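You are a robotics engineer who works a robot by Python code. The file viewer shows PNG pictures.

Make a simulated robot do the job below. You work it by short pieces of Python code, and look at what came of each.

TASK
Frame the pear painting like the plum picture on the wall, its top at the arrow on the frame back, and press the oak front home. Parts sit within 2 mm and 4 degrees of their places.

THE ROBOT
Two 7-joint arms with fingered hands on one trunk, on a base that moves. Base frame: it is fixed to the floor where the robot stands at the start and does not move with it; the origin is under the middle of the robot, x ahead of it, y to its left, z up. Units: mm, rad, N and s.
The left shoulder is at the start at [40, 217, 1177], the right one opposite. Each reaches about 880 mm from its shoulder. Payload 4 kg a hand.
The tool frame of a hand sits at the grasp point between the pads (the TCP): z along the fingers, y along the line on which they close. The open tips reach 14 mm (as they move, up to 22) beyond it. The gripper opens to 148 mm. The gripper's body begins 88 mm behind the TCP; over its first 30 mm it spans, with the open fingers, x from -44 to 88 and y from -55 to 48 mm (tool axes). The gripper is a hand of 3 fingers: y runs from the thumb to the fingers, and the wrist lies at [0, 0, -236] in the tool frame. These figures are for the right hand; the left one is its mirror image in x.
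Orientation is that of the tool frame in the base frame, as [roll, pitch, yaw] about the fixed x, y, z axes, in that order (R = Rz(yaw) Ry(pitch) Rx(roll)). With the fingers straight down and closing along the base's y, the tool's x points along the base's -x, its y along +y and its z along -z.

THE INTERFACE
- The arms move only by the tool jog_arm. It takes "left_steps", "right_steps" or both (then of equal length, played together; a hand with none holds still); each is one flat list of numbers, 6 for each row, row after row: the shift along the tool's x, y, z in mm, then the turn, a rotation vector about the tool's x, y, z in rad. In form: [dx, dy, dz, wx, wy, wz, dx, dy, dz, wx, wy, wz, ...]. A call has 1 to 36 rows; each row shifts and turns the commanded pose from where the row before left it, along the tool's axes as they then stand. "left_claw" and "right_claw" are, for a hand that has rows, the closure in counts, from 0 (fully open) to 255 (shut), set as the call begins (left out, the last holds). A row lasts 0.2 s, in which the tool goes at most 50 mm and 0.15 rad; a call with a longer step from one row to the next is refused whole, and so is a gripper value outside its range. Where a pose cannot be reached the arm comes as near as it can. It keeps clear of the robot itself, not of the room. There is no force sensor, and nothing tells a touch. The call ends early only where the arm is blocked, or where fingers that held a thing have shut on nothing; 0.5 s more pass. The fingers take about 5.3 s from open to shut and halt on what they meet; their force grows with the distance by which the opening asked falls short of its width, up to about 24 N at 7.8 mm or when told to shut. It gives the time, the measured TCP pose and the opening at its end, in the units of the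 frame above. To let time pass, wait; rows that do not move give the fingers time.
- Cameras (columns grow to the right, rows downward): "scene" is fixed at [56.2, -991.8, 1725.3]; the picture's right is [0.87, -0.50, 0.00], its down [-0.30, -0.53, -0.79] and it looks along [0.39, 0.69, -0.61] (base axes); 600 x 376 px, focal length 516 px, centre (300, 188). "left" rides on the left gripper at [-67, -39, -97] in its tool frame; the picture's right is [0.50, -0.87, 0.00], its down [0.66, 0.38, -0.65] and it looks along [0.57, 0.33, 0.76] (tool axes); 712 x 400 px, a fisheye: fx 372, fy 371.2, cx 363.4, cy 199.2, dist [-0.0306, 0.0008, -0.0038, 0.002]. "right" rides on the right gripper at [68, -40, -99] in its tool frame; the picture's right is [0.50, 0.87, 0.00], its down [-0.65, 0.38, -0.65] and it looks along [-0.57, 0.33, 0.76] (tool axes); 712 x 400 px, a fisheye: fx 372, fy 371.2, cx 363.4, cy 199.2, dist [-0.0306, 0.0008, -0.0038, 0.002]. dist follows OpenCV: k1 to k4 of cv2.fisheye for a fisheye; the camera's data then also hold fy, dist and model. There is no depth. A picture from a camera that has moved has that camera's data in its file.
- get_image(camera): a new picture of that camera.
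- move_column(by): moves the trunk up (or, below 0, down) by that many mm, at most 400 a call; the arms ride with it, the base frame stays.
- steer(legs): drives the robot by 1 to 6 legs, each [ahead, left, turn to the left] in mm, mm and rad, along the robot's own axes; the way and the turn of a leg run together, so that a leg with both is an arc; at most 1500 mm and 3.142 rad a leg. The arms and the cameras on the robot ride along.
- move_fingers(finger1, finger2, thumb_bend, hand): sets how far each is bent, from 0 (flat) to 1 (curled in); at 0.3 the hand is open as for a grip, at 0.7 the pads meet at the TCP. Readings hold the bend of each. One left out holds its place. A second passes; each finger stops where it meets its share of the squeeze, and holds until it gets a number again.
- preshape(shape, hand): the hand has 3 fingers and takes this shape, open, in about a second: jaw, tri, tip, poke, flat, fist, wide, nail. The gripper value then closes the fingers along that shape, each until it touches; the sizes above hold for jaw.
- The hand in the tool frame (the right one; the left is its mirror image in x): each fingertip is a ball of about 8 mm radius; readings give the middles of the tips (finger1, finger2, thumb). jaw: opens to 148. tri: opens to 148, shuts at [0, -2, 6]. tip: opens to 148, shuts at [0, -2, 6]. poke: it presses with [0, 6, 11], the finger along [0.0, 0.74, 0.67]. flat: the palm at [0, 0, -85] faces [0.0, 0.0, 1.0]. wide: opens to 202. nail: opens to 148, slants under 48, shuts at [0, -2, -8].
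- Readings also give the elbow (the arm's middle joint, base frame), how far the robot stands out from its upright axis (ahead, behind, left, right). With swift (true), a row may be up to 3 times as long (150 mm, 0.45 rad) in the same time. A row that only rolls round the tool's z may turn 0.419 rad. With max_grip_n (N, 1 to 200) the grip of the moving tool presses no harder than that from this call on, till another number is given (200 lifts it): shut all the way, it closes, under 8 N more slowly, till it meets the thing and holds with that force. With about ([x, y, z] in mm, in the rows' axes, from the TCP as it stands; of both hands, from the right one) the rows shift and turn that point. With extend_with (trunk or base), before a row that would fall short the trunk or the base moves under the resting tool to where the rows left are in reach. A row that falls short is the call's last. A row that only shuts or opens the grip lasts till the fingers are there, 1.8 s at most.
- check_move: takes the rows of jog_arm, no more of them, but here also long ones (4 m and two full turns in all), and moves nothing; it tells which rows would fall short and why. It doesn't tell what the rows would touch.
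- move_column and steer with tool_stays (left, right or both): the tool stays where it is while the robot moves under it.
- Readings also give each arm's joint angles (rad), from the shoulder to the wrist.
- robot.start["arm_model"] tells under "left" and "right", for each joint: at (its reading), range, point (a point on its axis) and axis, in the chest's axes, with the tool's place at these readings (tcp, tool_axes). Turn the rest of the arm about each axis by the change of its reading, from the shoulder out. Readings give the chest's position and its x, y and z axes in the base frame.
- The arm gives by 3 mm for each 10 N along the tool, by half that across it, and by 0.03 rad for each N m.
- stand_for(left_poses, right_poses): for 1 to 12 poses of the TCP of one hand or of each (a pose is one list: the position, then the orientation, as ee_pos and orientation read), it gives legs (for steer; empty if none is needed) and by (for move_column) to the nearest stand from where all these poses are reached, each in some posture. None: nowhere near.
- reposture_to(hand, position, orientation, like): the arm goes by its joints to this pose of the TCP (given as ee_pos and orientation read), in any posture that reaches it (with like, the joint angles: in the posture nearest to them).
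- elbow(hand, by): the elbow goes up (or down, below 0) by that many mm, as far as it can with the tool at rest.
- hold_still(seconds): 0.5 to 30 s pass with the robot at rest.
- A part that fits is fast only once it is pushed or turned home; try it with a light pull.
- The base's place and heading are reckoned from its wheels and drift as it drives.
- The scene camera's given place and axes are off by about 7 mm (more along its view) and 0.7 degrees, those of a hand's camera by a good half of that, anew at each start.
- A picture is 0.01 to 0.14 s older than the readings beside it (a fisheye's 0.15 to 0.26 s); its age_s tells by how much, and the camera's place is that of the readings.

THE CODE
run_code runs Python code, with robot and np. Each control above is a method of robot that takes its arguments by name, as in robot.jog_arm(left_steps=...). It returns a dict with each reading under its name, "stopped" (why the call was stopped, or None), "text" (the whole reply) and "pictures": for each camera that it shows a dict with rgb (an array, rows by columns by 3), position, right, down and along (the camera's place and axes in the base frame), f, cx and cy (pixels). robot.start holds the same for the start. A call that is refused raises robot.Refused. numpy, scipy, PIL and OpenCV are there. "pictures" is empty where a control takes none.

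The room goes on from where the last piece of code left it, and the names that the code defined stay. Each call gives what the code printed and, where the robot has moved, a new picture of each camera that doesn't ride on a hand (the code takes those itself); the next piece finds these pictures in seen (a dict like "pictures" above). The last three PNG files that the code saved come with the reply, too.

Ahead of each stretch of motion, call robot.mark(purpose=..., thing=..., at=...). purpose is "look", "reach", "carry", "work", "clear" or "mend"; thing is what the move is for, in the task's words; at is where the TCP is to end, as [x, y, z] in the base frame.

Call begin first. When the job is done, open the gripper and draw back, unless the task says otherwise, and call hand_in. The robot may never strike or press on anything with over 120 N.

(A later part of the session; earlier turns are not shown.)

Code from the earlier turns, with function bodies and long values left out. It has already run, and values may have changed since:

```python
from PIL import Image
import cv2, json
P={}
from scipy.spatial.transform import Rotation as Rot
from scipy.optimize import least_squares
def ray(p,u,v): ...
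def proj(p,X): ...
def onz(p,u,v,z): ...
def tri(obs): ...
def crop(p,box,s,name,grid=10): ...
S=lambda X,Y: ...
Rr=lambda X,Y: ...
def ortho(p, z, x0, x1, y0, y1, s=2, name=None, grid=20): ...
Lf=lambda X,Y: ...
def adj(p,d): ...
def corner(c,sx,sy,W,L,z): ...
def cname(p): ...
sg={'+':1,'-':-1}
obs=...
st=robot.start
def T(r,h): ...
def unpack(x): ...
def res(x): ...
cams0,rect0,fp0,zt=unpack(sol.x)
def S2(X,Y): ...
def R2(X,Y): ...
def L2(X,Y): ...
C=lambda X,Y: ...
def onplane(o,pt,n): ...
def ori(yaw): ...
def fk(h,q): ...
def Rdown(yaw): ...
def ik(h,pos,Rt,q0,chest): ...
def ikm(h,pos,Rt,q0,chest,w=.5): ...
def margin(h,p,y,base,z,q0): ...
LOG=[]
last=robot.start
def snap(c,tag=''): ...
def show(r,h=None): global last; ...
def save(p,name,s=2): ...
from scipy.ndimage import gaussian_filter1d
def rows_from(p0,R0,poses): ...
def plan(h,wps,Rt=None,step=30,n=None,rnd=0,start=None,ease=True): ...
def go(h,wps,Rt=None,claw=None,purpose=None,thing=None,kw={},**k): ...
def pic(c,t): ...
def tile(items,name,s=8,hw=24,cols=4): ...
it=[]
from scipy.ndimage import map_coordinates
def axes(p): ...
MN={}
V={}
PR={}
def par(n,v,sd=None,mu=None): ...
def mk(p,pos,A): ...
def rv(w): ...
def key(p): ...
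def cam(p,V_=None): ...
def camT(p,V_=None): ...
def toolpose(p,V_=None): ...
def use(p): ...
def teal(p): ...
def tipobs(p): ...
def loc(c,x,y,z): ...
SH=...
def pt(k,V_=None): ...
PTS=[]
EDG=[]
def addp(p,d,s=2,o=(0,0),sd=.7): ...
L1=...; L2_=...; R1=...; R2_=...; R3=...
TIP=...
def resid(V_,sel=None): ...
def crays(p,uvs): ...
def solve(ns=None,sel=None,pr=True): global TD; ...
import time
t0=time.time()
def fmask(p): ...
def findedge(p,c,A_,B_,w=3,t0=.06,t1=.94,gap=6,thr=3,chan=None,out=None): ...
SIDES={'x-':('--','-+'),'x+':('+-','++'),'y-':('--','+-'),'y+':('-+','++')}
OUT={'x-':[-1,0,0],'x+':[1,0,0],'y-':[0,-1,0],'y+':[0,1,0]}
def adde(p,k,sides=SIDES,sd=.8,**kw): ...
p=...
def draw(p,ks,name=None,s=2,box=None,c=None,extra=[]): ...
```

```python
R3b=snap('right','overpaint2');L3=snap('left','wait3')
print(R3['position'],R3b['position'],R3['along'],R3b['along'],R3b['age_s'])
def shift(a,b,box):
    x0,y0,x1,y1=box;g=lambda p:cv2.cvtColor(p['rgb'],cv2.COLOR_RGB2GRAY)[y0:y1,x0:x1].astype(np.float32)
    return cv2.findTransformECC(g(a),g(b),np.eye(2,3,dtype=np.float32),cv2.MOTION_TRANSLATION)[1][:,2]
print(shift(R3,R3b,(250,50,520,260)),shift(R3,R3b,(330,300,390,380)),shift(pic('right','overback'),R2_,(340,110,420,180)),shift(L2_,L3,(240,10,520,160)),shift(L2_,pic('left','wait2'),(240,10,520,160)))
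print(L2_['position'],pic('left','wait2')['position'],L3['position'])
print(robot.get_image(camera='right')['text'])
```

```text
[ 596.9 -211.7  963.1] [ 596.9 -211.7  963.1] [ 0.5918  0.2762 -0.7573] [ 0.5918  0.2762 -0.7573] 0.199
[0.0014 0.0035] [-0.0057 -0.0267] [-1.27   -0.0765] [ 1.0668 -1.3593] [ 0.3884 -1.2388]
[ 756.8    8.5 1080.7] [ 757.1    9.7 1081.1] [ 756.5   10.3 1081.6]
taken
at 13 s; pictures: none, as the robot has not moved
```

```python
TIP[:]=[]
for k in [k for k in V if k[0]=='F']: V.pop(k);PR.pop(k)
for p in (pic('right','overback'),R3,L2_): TIP+=tipobs(p)
def facing(p,k):
    c=cam(p)['position'];cc,WL,z=[V[n] for n in SH[k]];d=rv([0,0,-cc[2]])@(c-[cc[0],cc[1],0])
    return [s for s,ok in (('x-',d[0]>-WL[0]/2-25),('x+',d[0]<WL[0]/2+25),('y-',d[1]>-WL[1]/2-25),('y+',d[1]<WL[1]/2+25)) if ok]
EDG[:]=[e for e in EDG if e[1][0]!='p']
for p in (P['right'],R1,R2_,R3,L2_): adde(p,'p',facing(p,'p'),chan=[-.6,-.6,-.6],thr=8,sd=1.2)
for k in PR:
    if k[0]=='N':PR[k]=(np.zeros(6),np.array([.7,.7,.7,.0015,.0015,.0015]))
def use(p):
    if p['cam']!='scene' and key(p) not in V: par(key(p),np.zeros(6),[.7,.7,.7,.0015,.0015,.0015])
    return p
solve()
def intool(p,k):
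    t,Rm=toolpose(p);return np.array([Rm.T@(pt(k+e)-t) for e in('--','-+','++','+-')])
print(intool(R3,'p'),intool(R3,'p').mean(0))
out=[]
for j,(p,i,uvs) in enumerate(TIP):
    c=camT(p);t=p['tips'][i];u,v=proj(c,t);x0,y0=int(u)-36,int(v)-36
    im=np.ascontiguousarray(cv2.resize(p['rgb'][y0:y0+72,x0:x0+72],None,fx=6,fy=6,interpolation=cv2.INTER_CUBIC))
    d=t-c['position'];d/=np.linalg.norm(d);e1=np.cross(d,[1,0,0]);e1/=np.linalg.norm(e1);e2=np.cross(d,e1)
    for a_ in np.linspace(0,6.28,60):
        q=proj(c,t+V['Rtip'][0]*(np.cos(a_)*e1+np.sin(a_)*e2));cv2.circle(im,tuple(((q-[x0,y0]+.5)*6).astype(int)),1,(255,255,0),-1)
    for q in uvs:cv2.circle(im,tuple(((q-[x0,y0]+.5)*6).astype(int)),2,(255,0,0),-1)
    out.append(im)
Image.fromarray(np.vstack([np.hstack(out[i:i+3]) for i in (0,3,6)])).save('a.png')
# distal joint hubs
c=camT(R3)
for pp_,hub in ((pic('right','overback'),[(1153,200),(270,202),(1190,365),(237,366)]),(R3,[(1218,198),(205,199),(1251,372),(203,367)])):
    for j,(X,Y) in enumerate(hub):
        rad=np.array([.866,.5,0]) if j%2==0 else np.array([0,-1.,0]);nn=np.array([.5,-.866,0]) if j%2==0 else np.array([1.,0,0])
        q=onplane((c,X/2-.5,Y/2-.5),nn*(9.5 if j<2 else 10.5),nn);print(j,q@rad,q[2])
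crop(R2_,(100,170,480,340),4,'b.png')
```

```text
M_right [ 1.5248 -2.6642 -4.6813 -0.0027  0.0027 -0.0006] +- [0.385 0.383 0.436 0.002 0.002 0.002]
M_left [-1.7873  4.8778 -9.8476 -0.0041 -0.0064  0.0017] +- [0.622 0.618 0.577 0.003 0.003 0.002]
M_scene [-1.4217 -0.7991  8.103  -0.0094  0.0032 -0.0039] +- [4.249 4.251 3.508 0.003 0.003 0.003]
odo [ 0.8878 -0.1009  0.0013] +- [0.972 1.187 0.002]
Rtip [8.8571] +- [0.131]
p [ 677.5263 -163.0694   -0.0849] +- [0.856 0.653 0.002]
m [ 659.7831 -372.4663   -0.057 ] +- [1.027 0.662 0.003]
g [694.7859  45.943   -0.1131] +- [0.972 0.89  0.004]
b [ 453.2053 -253.8785   -0.0937] +- [0.699 0.66  0.003]
o [499.3884 -27.9438  -0.1044] +- [0.813 0.773 0.003]
WLp [120.4295 160.2585] +- [0.473 0.55 ]
WLm [121.2347 159.9877] +- [0.648 0.63 ]
WLg [120.1202 160.423 ] +- [0.627 0.793]
zp [828.3235] +- [0.784]
zm [828.0525] +- [0.989]
zg [827.095] +- [0.926]
zt [798.1234] +- [0.9]
WLo [159.3    198.3822] +- [0.564 0.621]
zo [821.6123] +- [0.868]
WLi [106.5917 147.2509] +- [0.757 0.806]
zi [818.9837] +- [1.114]
WLb [134.6587 172.9954] +- [1.016 1.132]
zb [811.7286] +- [1.034]
zk [819.2612] +- [1.135]
WLk [122.7165 160.679 ] +- [0.842 0.902]
N_right_start [ 0.3917  0.5679 -0.3665  0.0002  0.0004 -0.0002] +- [0.676 0.705 0.596 0.001 0.001 0.001]
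N_left_start [-0.3389 -0.5749  0.0518 -0.0011  0.0007  0.0002] +- [0.67  0.71  0.672 0.002 0.001 0.001]
N_right_stand [ 0.3168 -0.2028  0.0235 -0.0007  0.     -0.001 ] +- [0.626 0.613 0.613 0.001 0.001 0.001]
N_right_overback_wide [-0.5865  0.5791  0.1035  0.0013 -0.0005  0.0015] +- [0.592 0.552 0.513 0.001 0.001 0.001]
N_right_overpaint [-2.724  -0.9685  0.0701 -0.0008  0.0007  0.0008] +- [0.779 0.611 0.538 0.001 0.001 0.001]
N_left_stand [ 0.3935  0.0624  0.4975  0.0003 -0.0002  0.0005] +- [0.648 0.605 0.655 0.001 0.001 0.001]
N_left_wait [ 1.5857  0.3778 -0.3599  0.0009 -0.0014 -0.0005] +- [0.868 0.603 0.616 0.001 0.002 0.001]
A0 [ 504.9252 -258.6529] +- [0.855 0.749]
A1 [ 489.8352 -246.6198] +- [0.811 0.739]
A2 [ 488.2619 -268.2854] +- [0.813 0.712]
WLd [118.0458 157.9895] +- [0.518 0.689]
cost 175.37046524993602 1041
[[ 48.908  -62.4654  35.598 ]
 [ 49.735   97.7908  35.401 ]
 [-70.6926  98.4119  35.1112]
 [-71.5196 -61.8443  35.3083]] [-10.8923  17.9733  35.3546]
0 76.81136170077215 -15.981626279378233
1 77.8590405146696 -16.57724323476276
2 65.47157583222912 -47.55525386524819
3 65.41689318588271 -47.52369213520872
0 85.11508607966377 -21.519802347241225
1 86.5361652639464 -21.913594717827706
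2 71.14224813135918 -52.08803356894588
3 68.88793737154725 -49.74870443134739
at 13 s; pictures: a.png, b.png
```

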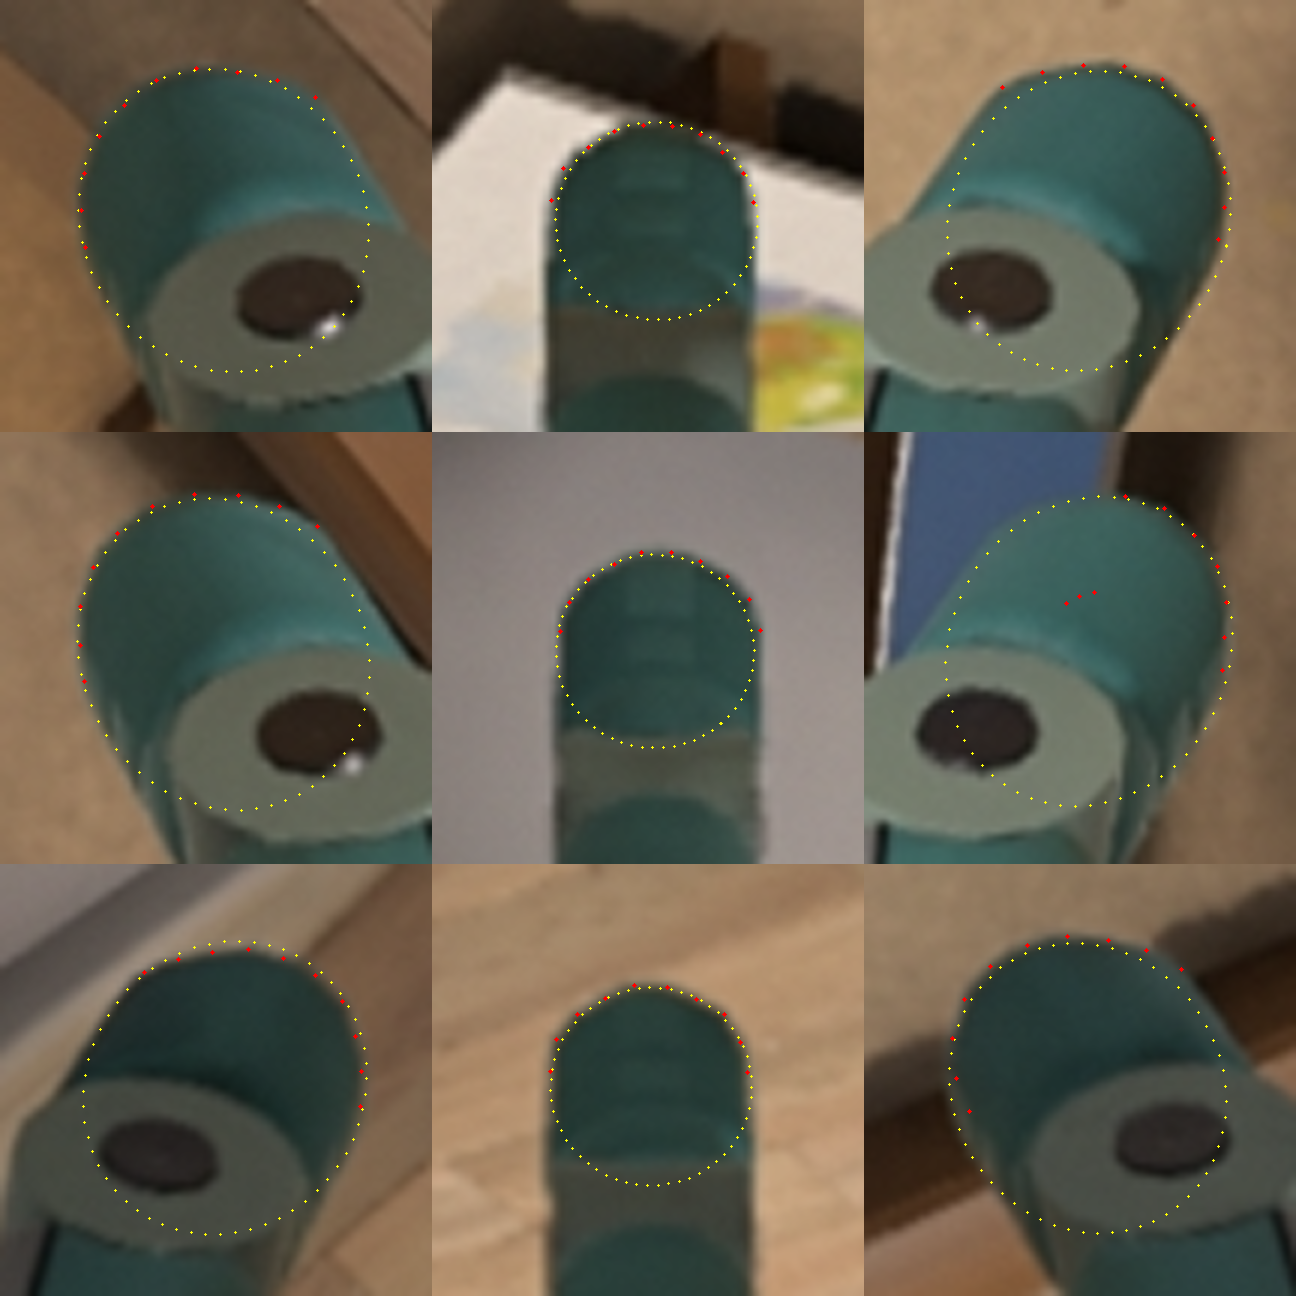

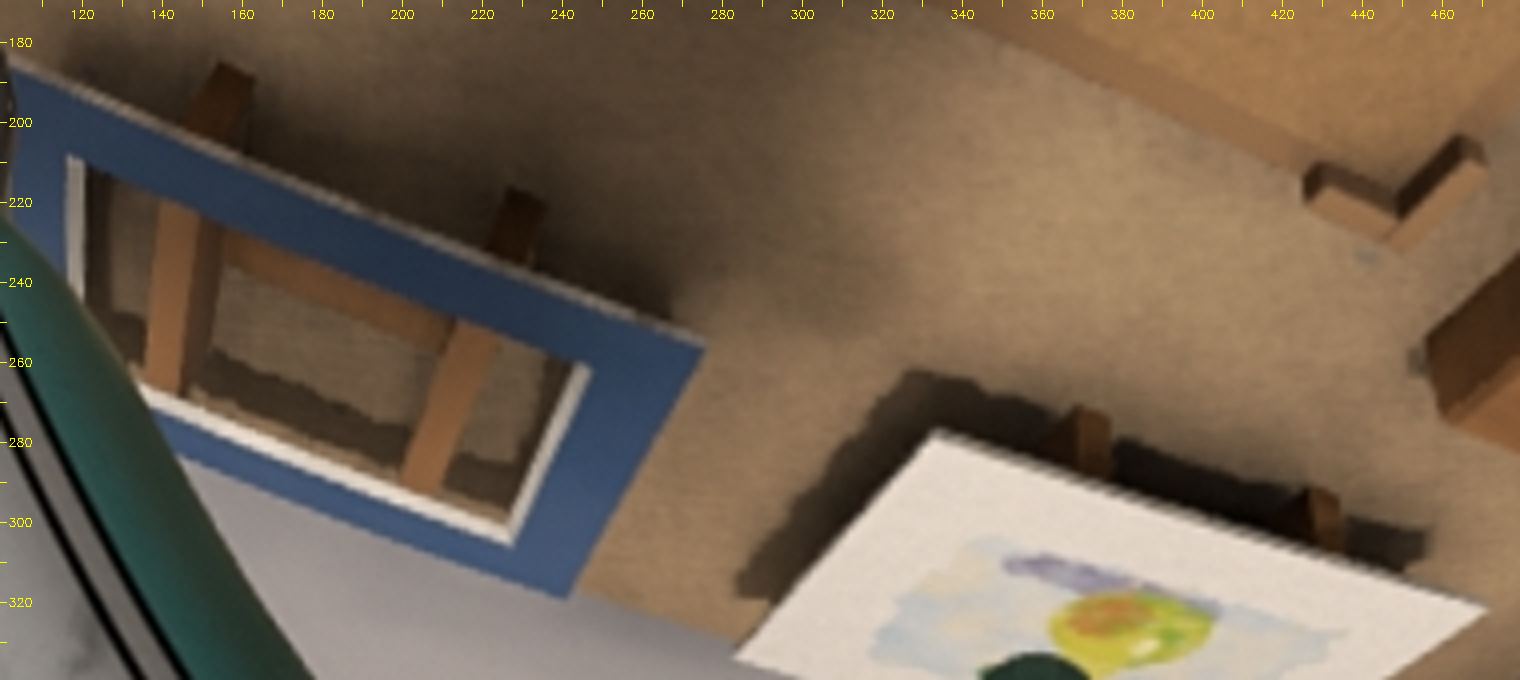

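```python
t0_,R0_=T(last,'right')
tgt=t0_+R0_@np.array([-10.9,8.5,28.3]);print(tgt)
r=go('right',[tgt+[0,0,14],tgt],Rdown(-.085),purpose='reach',thing='pear painting',n=6,rnd=4)
R4=snap('right','atpaint')
def fitT(p,x0,WL=(120,160),chan=None,thr=5,ws=(8,3,2),tilt=.02,sides=SIDES,t0=.04,t1=.96,zsd=None,pr=True):
    # plate pose in the tool frame: x,y,z,rx,ry,rz
    c=camT(p);x=np.array(x0,float);xi=x.copy()
    cs_=lambda x:{e:x[:3]+rv(x[3:])@np.array([sg[e[0]]*WL[0]/2,sg[e[1]]*WL[1]/2,0]) for e in('--','-+','++','+-')}
    for w in ws:
        Q=cs_(x);E=[]
        for s in sides:
            a_,b_=SIDES[s];uv=findedge(p,c,Q[a_],Q[b_],w=w,chan=chan,thr=thr,out=np.array(OUT[s]),t0=t0,t1=t1)
            if len(uv)>1:E.append((a_,b_,np.array([ray(c,*q) for q in uv])))
        def f(x):
            Q=cs_(x);r=[x[3:5]/tilt]+([[(x[2]-xi[2])/zsd]] if zsd else [])
            for a_,b_,D in E:
                nn=np.cross(Q[a_]-c['position'],Q[b_]-c['position']);r.append(D@nn/np.linalg.norm(nn)*372)
            return np.concatenate(r)
        s=least_squares(f,x,loss='cauchy',f_scale=.7 if w<4 else 3,x_scale='jac');x=s.x
    if pr:print('fit',x.round(4),[len(e[2]) for e in E],'med',np.median(abs(s.fun)).round(2))
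    return x,list(cs_(x).values())
x,Q=fitT(R4,[0,9.5,7,0,0,0],chan=[-.6,-.6,-.6])
draw(R4,'','a.png',c=camT(R4),extra=[Q]);
```

```text
[ 679.3514 -170.8094  834.5732]
stopped None t 15.5
right [679.6, -172.7, 835.7] [3.14, 0.001, 3.053] gap 166.2 [0.23, 0.23, 0.19] [[78.9, 45.1, 0.0], [-79.5, 45.3, 0.4], [0.6, -91.7, -0.4]] q [1.389, 0.202, -1.581, 1.147, -2.258, 1.745, 2.077]
base [95.5, -121.3, -0.002] [98.0, -120.4, 1176.9]
fit [ 2.7419  7.5996  5.8491  0.0023  0.0022 -0.004 ] [47, 26, 33, 27] med 0.12
at 15 s; pictures: scene, a.png
```

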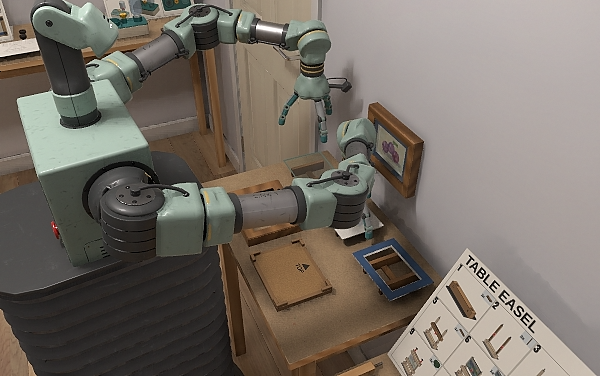

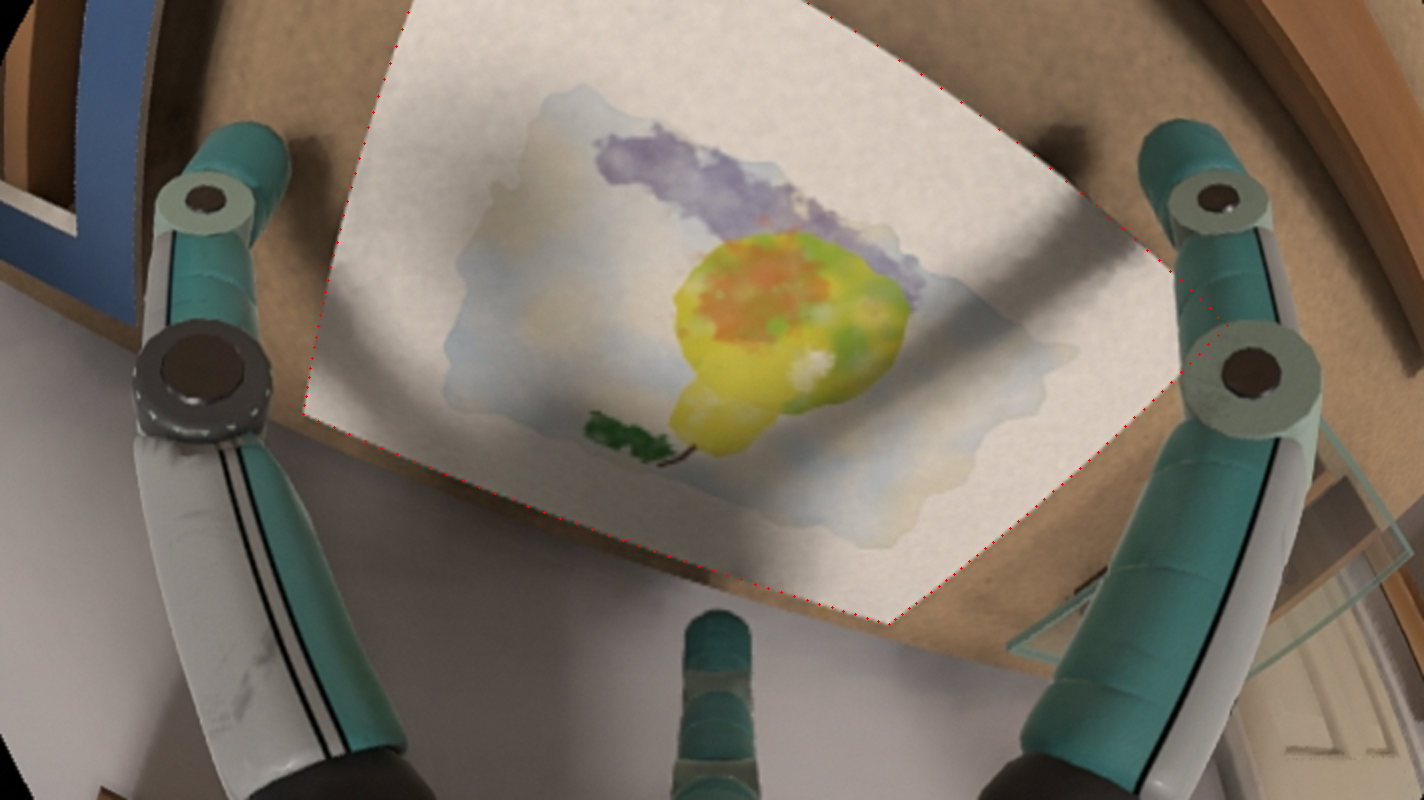

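```python
def jog(h,rows,claw=None,**kw):
    a={h+'_steps':[float(v) for v in np.ravel(rows)],**kw}
    if claw is not None:a[h+'_claw']=int(claw)
    r=robot.jog_arm(**a);show(r,h);return r
robot.mark(purpose='reach',thing='pear painting',at=[677,-173,835.5])
r=jog('right',[[2.6,-1.7,-.7,0,0,-.004]]+[[0]*6]*3,claw=255,max_grip_n=7)
print(r['text'][:200])
R5=snap('right','grippaint')
xp,Q=fitT(R5,[0,9.5,7,0,0,0],chan=[-.6,-.6,-.6])
draw(R5,'','a.png',c=camT(R5),extra=[Q]);
```

```text
stopped None t 16.8
right [677.6, -175.1, 836.3] [3.141, -0.001, 3.061] gap 138.6 [0.32, 0.33, 0.32] [[67.8, 39.3, 6.5], [-67.1, 37.6, 5.4], [-0.5, -76.9, 5.8]] q [1.391, 0.209, -1.581, 1.164, -2.257, 1.747, 2.075]
base [95.5, -121.3, -0.002] [98.0, -120.4, 1176.9]
time_s: 16.8
left_ee_pos: [696.5, 56.9, 984.1]
left_orientation: [3.141, 0.003, 3.013]
left_finger_gap: 147.9
left_shape: jaw
left_bend: [0.3, 0.3, 0.3]
left_fingertips: [[-71.5, 40.9, 5.8], [70.8, 41
fit [-0.093   9.897   7.0525  0.0005 -0.0003  0.0047] [38, 22, 11, 20] med 0.13
at 17 s; pictures: scene, a.png
```

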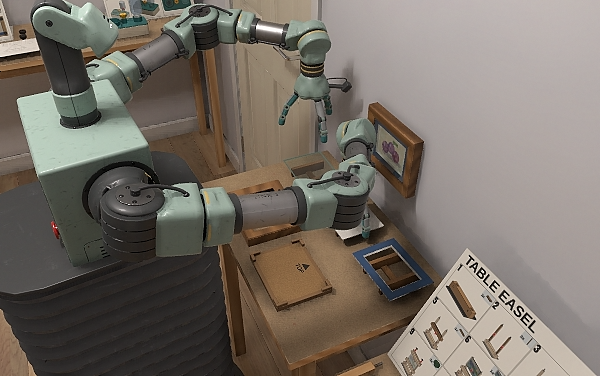

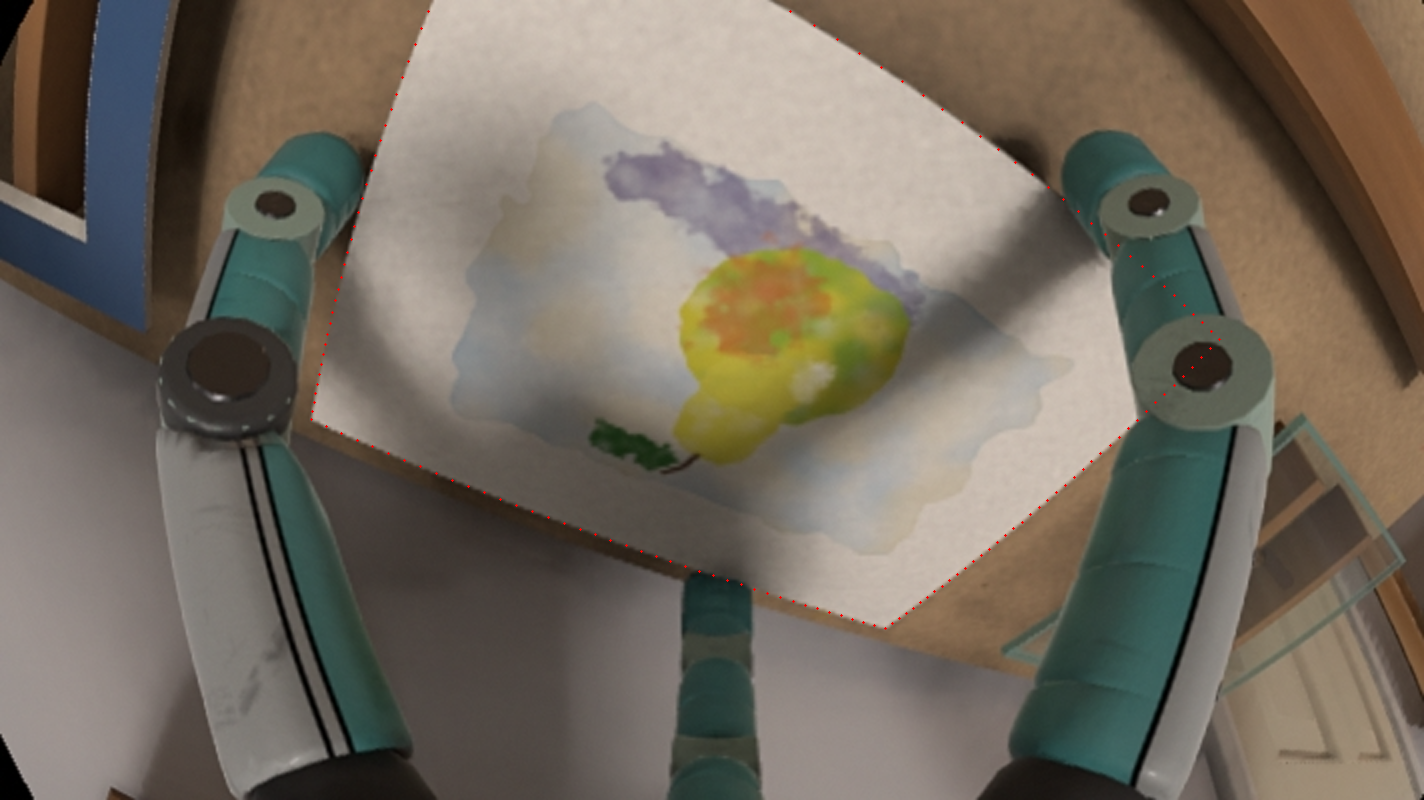

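```python
t0_,R0_=T(last,'right')
r=go('right',[t0_+[0,0,12],t0_+[-15,-6,26]],purpose='carry',thing='pear painting',n=5,rnd=3)
R6=snap('right','liftpaint')
x,Q=fitT(R6,xp,chan=[-.6,-.6,-.6])
draw(R6,'','a.png',c=camT(R6),extra=[Q]);
def place_pose(x,c,ztop):
    # tool pose that puts a held part (pose x in tool) at centre/yaw c with its top at ztop
    Rt=Rdown(c[2])@rv(x[3:]).T
    return np.array([c[0],c[1],ztop])-Rt@x[:3],Rt
if np.abs(x[:3]-xp[:3]).max()<1.5:
    xp=x;tgt,Rt=place_pose(xp,V['b'],828.5);print(tgt)
    r=go('right',[tgt+[25,10,26],tgt],Rt,purpose='carry',thing='pear painting',step=18,rnd=10)
    R7=snap('right','paintover')
    x,Q=fitT(R7,xp,chan=[-.6,-.6,-.6]);draw(R7,'kKb','b.png');save(R7,'c.png')
```

```text
stopped None t 18.4
right [663.6, -179.4, 861.3] [3.141, -0.001, 3.061] gap 135.9 [0.34, 0.34, 0.33] [[65.9, 37.6, 6.0], [-66.7, 36.5, 6.8], [-0.4, -73.9, 6.8]] q [1.429, 0.262, -1.578, 1.286, -2.253, 1.794, 2.121]
base [95.5, -121.3, -0.002] [98.0, -120.5, 1176.9]
fit [-0.2373 11.4707  7.373  -0.0051  0.0029 -0.0015] [28, 21, 11, 19] med 0.12
at 18 s; pictures: scene, a.png
```

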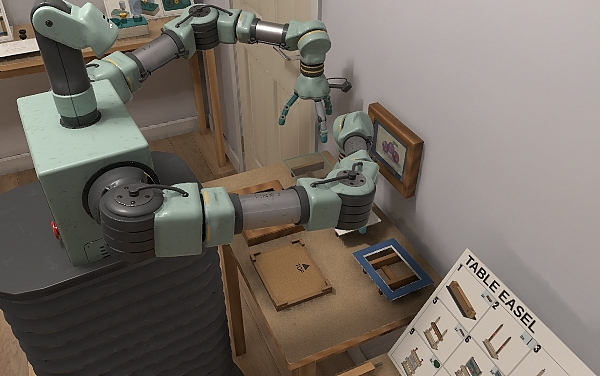

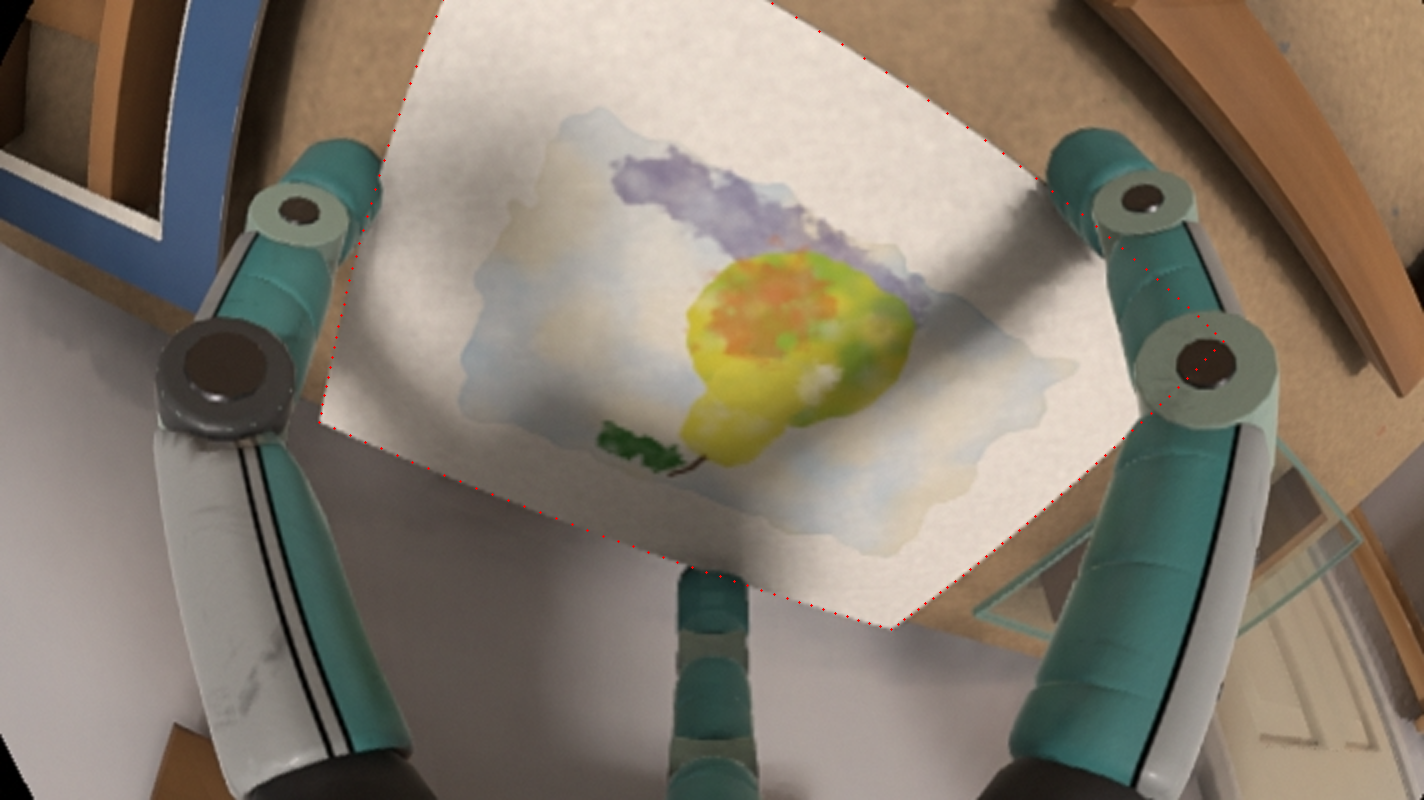

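```python
xp=x;tgt,Rt=place_pose(xp,V['b'],828.);print(tgt)
r=go('right',[tgt+[25,10,24],tgt],Rt,purpose='carry',thing='pear painting',step=18,rnd=10)
R7=snap('right','paintover')
x,Q=fitT(R7,xp,chan=[-.6,-.6,-.6]);draw(R7,'kKb','b.png');save(R7,'c.png')
```

```text
[ 451.86   -265.2354  835.4301]
stopped None t 22.6
right [451.9, -267.1, 834.4] [3.139, 0.003, 3.053] gap 136.6 [0.34, 0.34, 0.33] [[65.9, 37.6, 6.0], [-64.6, 36.4, 6.8], [-0.6, -75.1, 6.5]] q [1.281, 0.682, -1.609, 2.258, -2.491, 1.871, 2.648]
base [95.5, -121.3, -0.002] [97.2, -120.5, 1177.2]
fit [-0.1723 11.5383  7.3587 -0.0055  0.0022 -0.0016] [36, 21, 12, 19] med 0.12
at 23 s; pictures: scene, b.png, c.png
```

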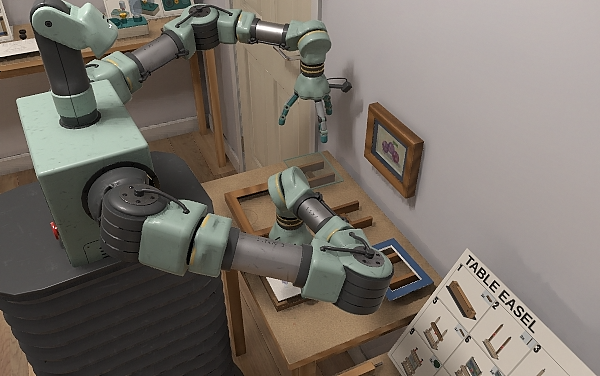

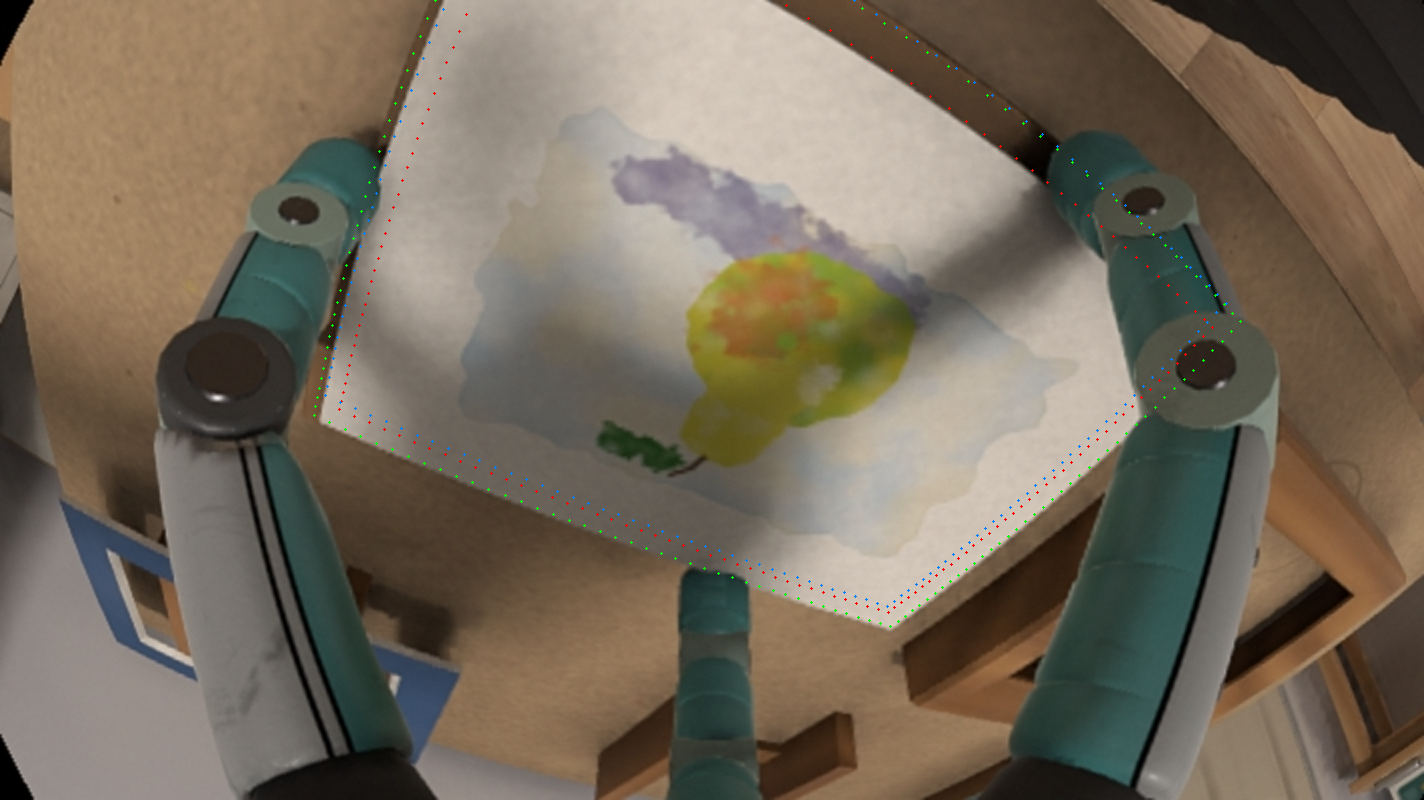

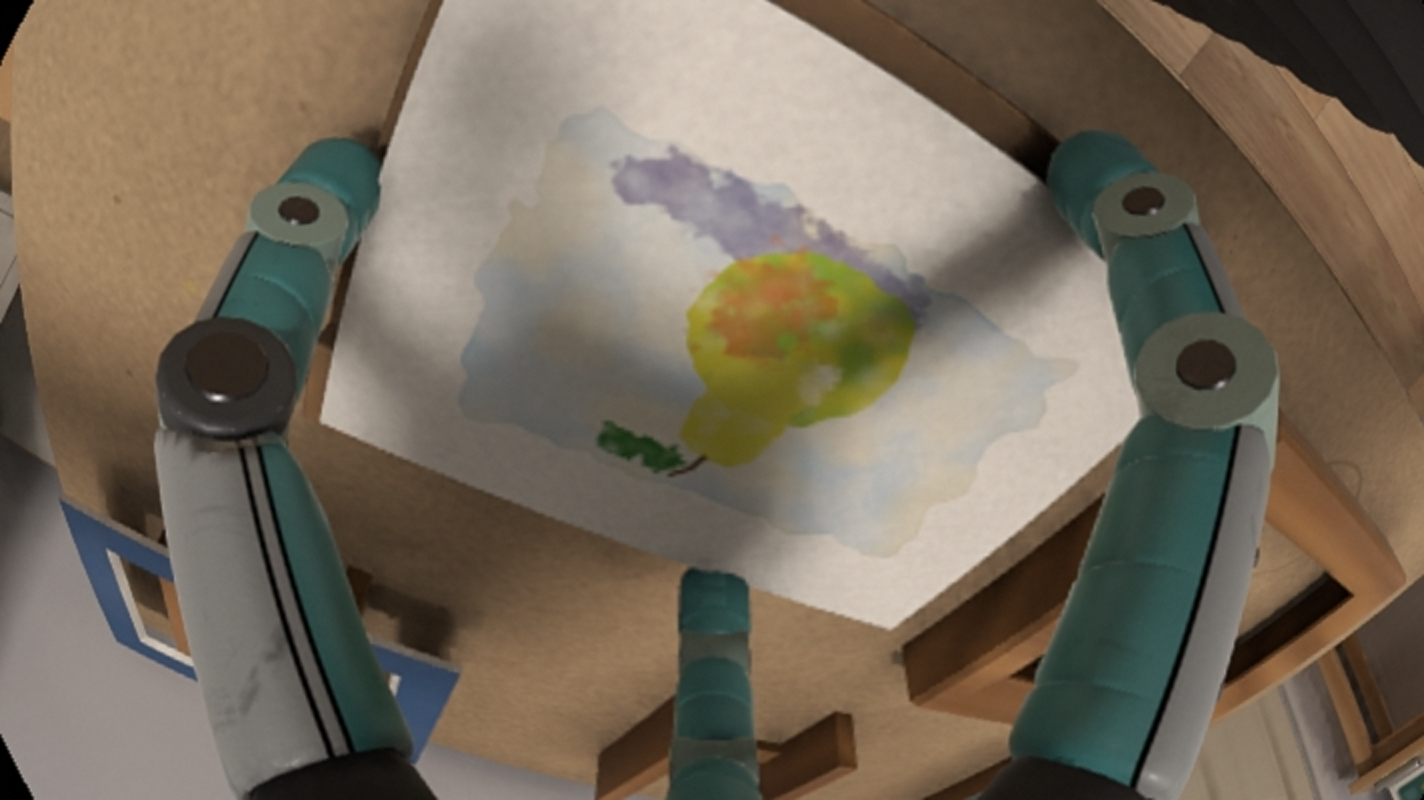

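```python
def enh(p,g=.6):
    q=dict(p);q['rgb']=(255*np.clip(p['rgb']/200.,0,1)**g).astype(np.uint8);return q
crop(enh(R7,.8),(130,0,250,230),6,'a.png')
use(R7)
tile([(enh(R7,.8),proj(cam(R7),pt(k))) for k in ['T1','T2','m--','m-+','u+-','o+-','o-+','i-+','i+-']],'b.png',8,24,3)
tile([(enh(p,.8),proj(cam(p),pt(k))) for p,k in [(R2_,'k+-'),(R2_,'k++'),(R2_,'k-+'),(L1,'k++'),(L1,'k-+'),(L1,'k--')]],'c.png',8,32,3)
```

```text
at 23 s; pictures: a.png, b.png, c.png
```

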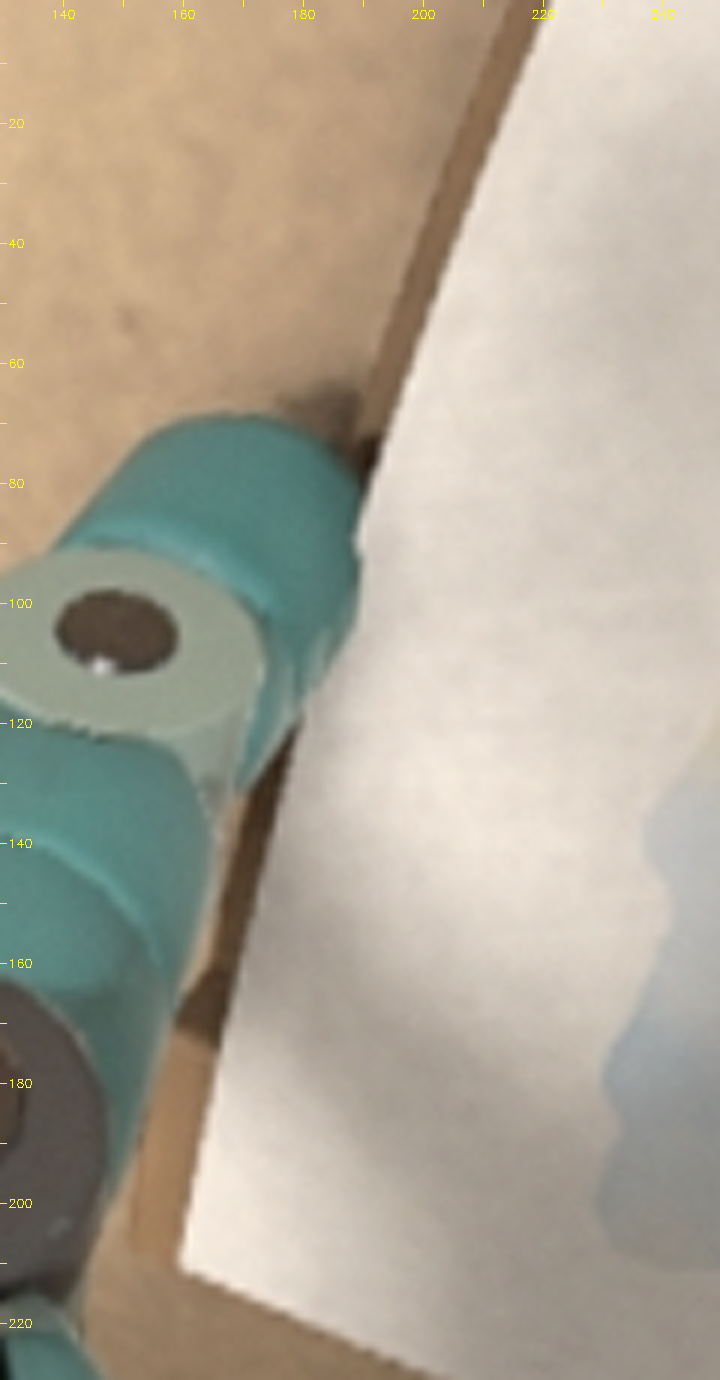

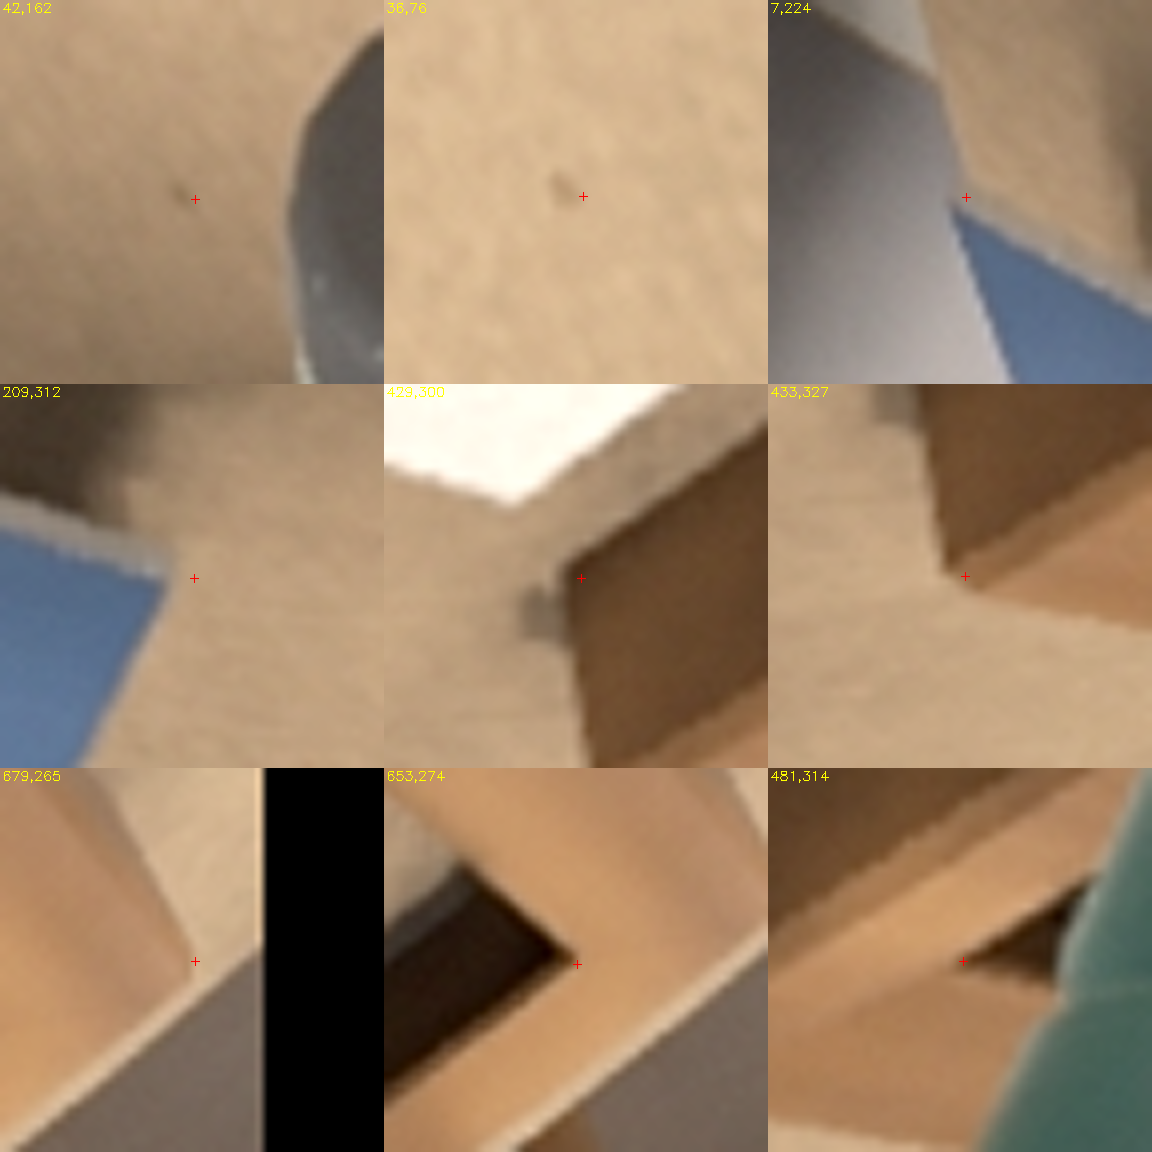

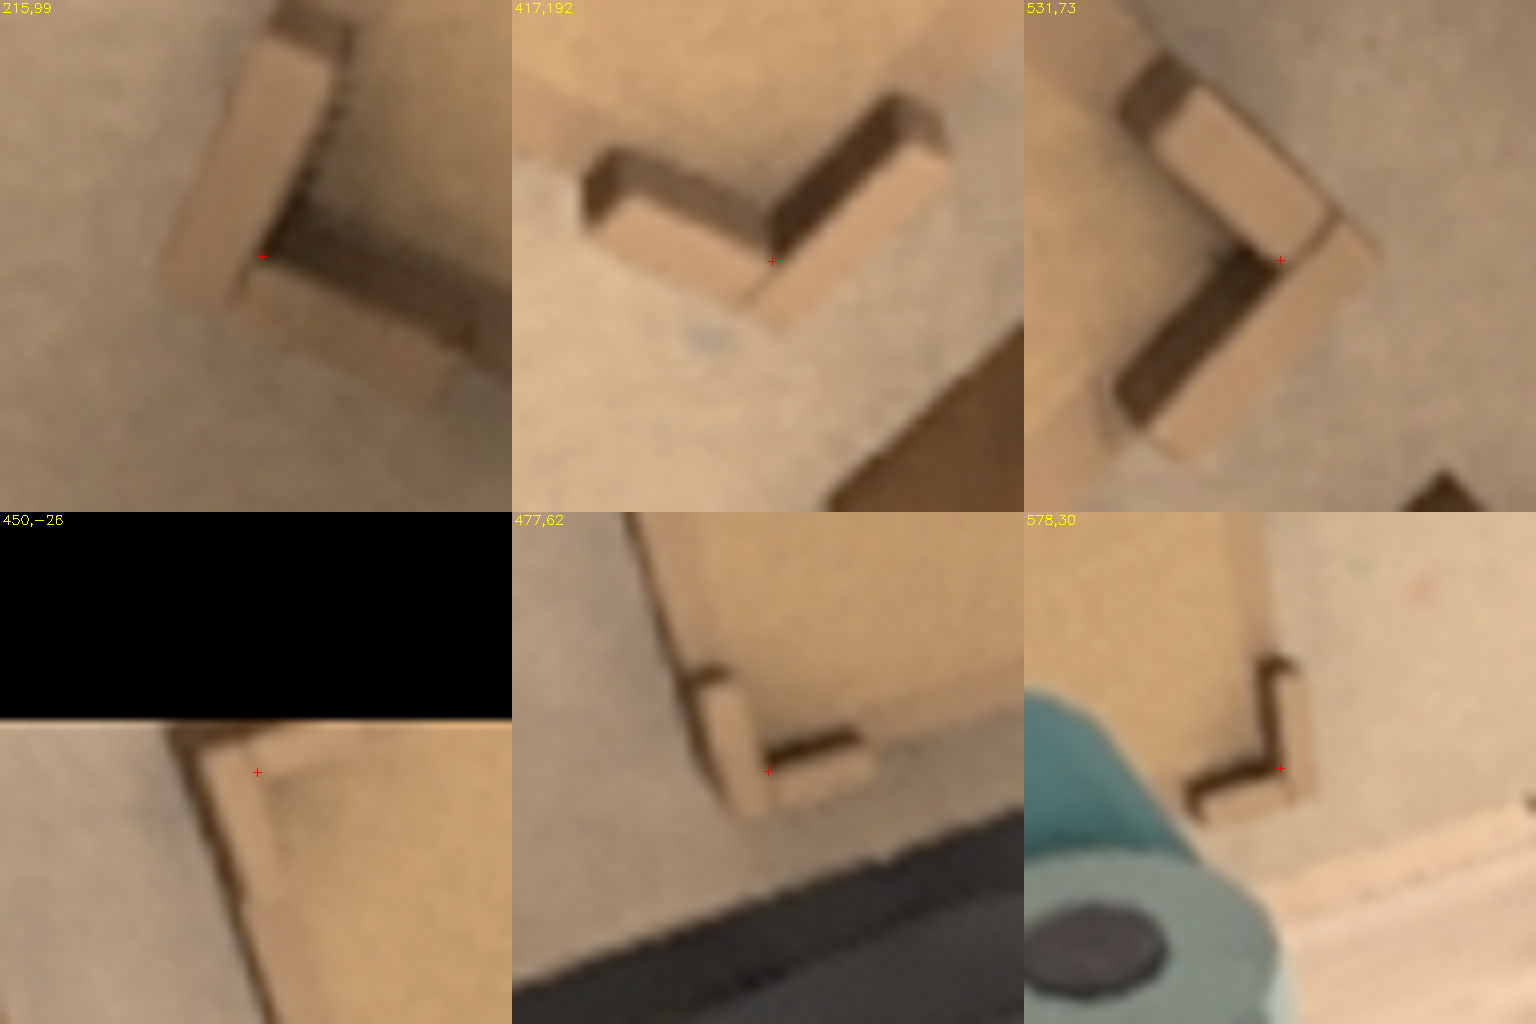

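```python
SH['j']=('b','WLk','zb')
for k,o,XY in [('T1',(42,162),(180,194)),('T2',(36,76),(561-384,190)),('m--',(7,224),(949-768,203)),('m-+',(209,312),(168,583-384)),('u+-',(429,300),(563-384,568-384)),('i-+',(653,274),(576-384,962-768)),('i+-',(481,314),(953-768,964-768))]: addp(R7,{k:XY},8,o)
addp(R7,{'K+-':(127,1252)},6,(130,0),sd=1.2)
addp(R2_,{'j++':(256,207),'K++':(266,335)},8,(417,192));addp(R2_,{'j-+':(216,238),'K-+':(360,256)},8,(531,73));addp(R2_,{'K+-':(150,285)},8,(215,99),sd=1.2)
addp(L1,{'k-+':(256,260)},8,(477,62));addp(L1,{'k--':(258,262),'T4':(396,78)},8,(578,30))
PR[key(R7)]=(np.zeros(6),np.array([1.2,1.2,1.,.002,.002,.002]))
adde(R2_,'b',t0=.18,t1=.82,thr=2,w=2.5,sd=1.)
solve(pr=False)
adde(R7,'b',['x-','y-'],t0=.18,t1=.82,thr=2,w=2.5,sd=1.)
adde(R2_,'b',t0=.18,t1=.82,thr=2,w=1.5,sd=1.)
solve()
def report(p,x,k='b'):
    t,Rm=toolpose(p);c=t+Rm@x[:3];Rp=Rm@rv(x[3:])@Rdown(V[k][2]).T
    print('part centre',c,'off in back axes',rv([0,0,-V[k][2]])[:2,:2]@(c[:2]-V[k][:2]),'rot',Rot.from_matrix(Rp).as_rotvec(),'tool',t)
report(R7,x)
draw(R7,'kKb','b.png',3,(120,0,600,330));
```

```text
cost 197.8721096420728 1203
M_right [ 1.58   -2.7627 -4.6249 -0.0034  0.0024 -0.0009] +- [0.366 0.373 0.432 0.002 0.002 0.002]
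M_left [-1.8223  4.9946 -9.9129 -0.0035 -0.006   0.0014] +- [0.576 0.61  0.579 0.003 0.003 0.002]
M_scene [-1.8423 -0.3664  7.9301 -0.0091  0.0036 -0.0048] +- [4.249 4.231 3.433 0.003 0.003 0.003]
odo [ 0.7436 -0.3544  0.0013] +- [0.949 1.151 0.002]
Rtip [8.8571] +- [0.131]
p [ 677.6271 -163.2274   -0.0846] +- [0.77  0.636 0.002]
m [ 659.6536 -372.6293   -0.0561] +- [0.919 0.623 0.003]
g [694.8406  45.7677  -0.1126] +- [0.9   0.845 0.004]
b [ 453.2065 -254.2695   -0.0944] +- [0.621 0.574 0.002]
o [499.4395 -28.3175  -0.1043] +- [0.738 0.688 0.003]
WLp [120.4536 160.2086] +- [0.454 0.53 ]
WLm [120.8259 159.6622] +- [0.592 0.56 ]
WLg [120.1265 160.3759] +- [0.62  0.776]
zp [828.4435] +- [0.737]
zm [828.658] +- [0.853]
zg [827.1921] +- [0.883]
zt [798.0946] +- [0.803]
WLo [159.2522 198.53  ] +- [0.535 0.597]
zo [821.6653] +- [0.8]
WLi [106.6198 147.2069] +- [0.611 0.726]
zi [819.2946] +- [0.892]
WLb [135.3808 174.5683] +- [0.472 0.606]
zb [812.1211] +- [0.873]
zk [820.0896] +- [0.887]
WLk [121.8066 160.5331] +- [0.616 0.672]
N_right_start [ 0.4035  0.5163 -0.3431  0.0002  0.0005 -0.0001] +- [0.677 0.692 0.587 0.001 0.001 0.001]
N_left_start [-0.3588 -0.5399  0.0546 -0.0011  0.0007  0.0001] +- [0.672 0.701 0.672 0.001 0.001 0.001]
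N_right_stand [ 0.2716 -0.2444  0.0225 -0.0008  0.0001 -0.001 ] +- [0.614 0.607 0.61  0.001 0.001 0.001]
N_right_overback_wide [-0.654   0.4504  0.0792  0.0007 -0.001   0.0015] +- [0.541 0.505 0.472 0.001 0.001 0.001]
N_right_overpaint [-2.6554 -1.1402  0.1964 -0.0008  0.0007  0.0009] +- [0.71  0.61  0.515 0.001 0.001 0.001]
N_left_stand [ 0.3743 -0.0357  0.5938  0.0003 -0.0002  0.001 ] +- [0.638 0.596 0.639 0.001 0.001 0.001]
N_left_wait [ 1.5207  0.3329 -0.3669  0.0008 -0.0014 -0.0008] +- [0.831 0.595 0.607 0.001 0.002 0.001]
A0 [ 504.8769 -258.9799] +- [0.768 0.686]
A1 [ 489.8337 -246.9573] +- [0.728 0.669]
A2 [ 488.2581 -268.6161] +- [0.736 0.653]
WLd [117.8686 157.5954] +- [0.416 0.55 ]
N_right_paintover [ 0.4129  1.2937 -0.3974  0.0015  0.0002 -0.0001] +- [0.584 0.574 0.589 0.002 0.002 0.001]
cost 201.29148959714033 1238
part centre [ 451.6805 -255.1614  827.1516] off in back axes [-1.4351 -1.0319] rot [ 0.005 -0.002  0.005] tool [ 450.4323 -266.6316  834.5129]
at 23 s; pictures: b.png
```

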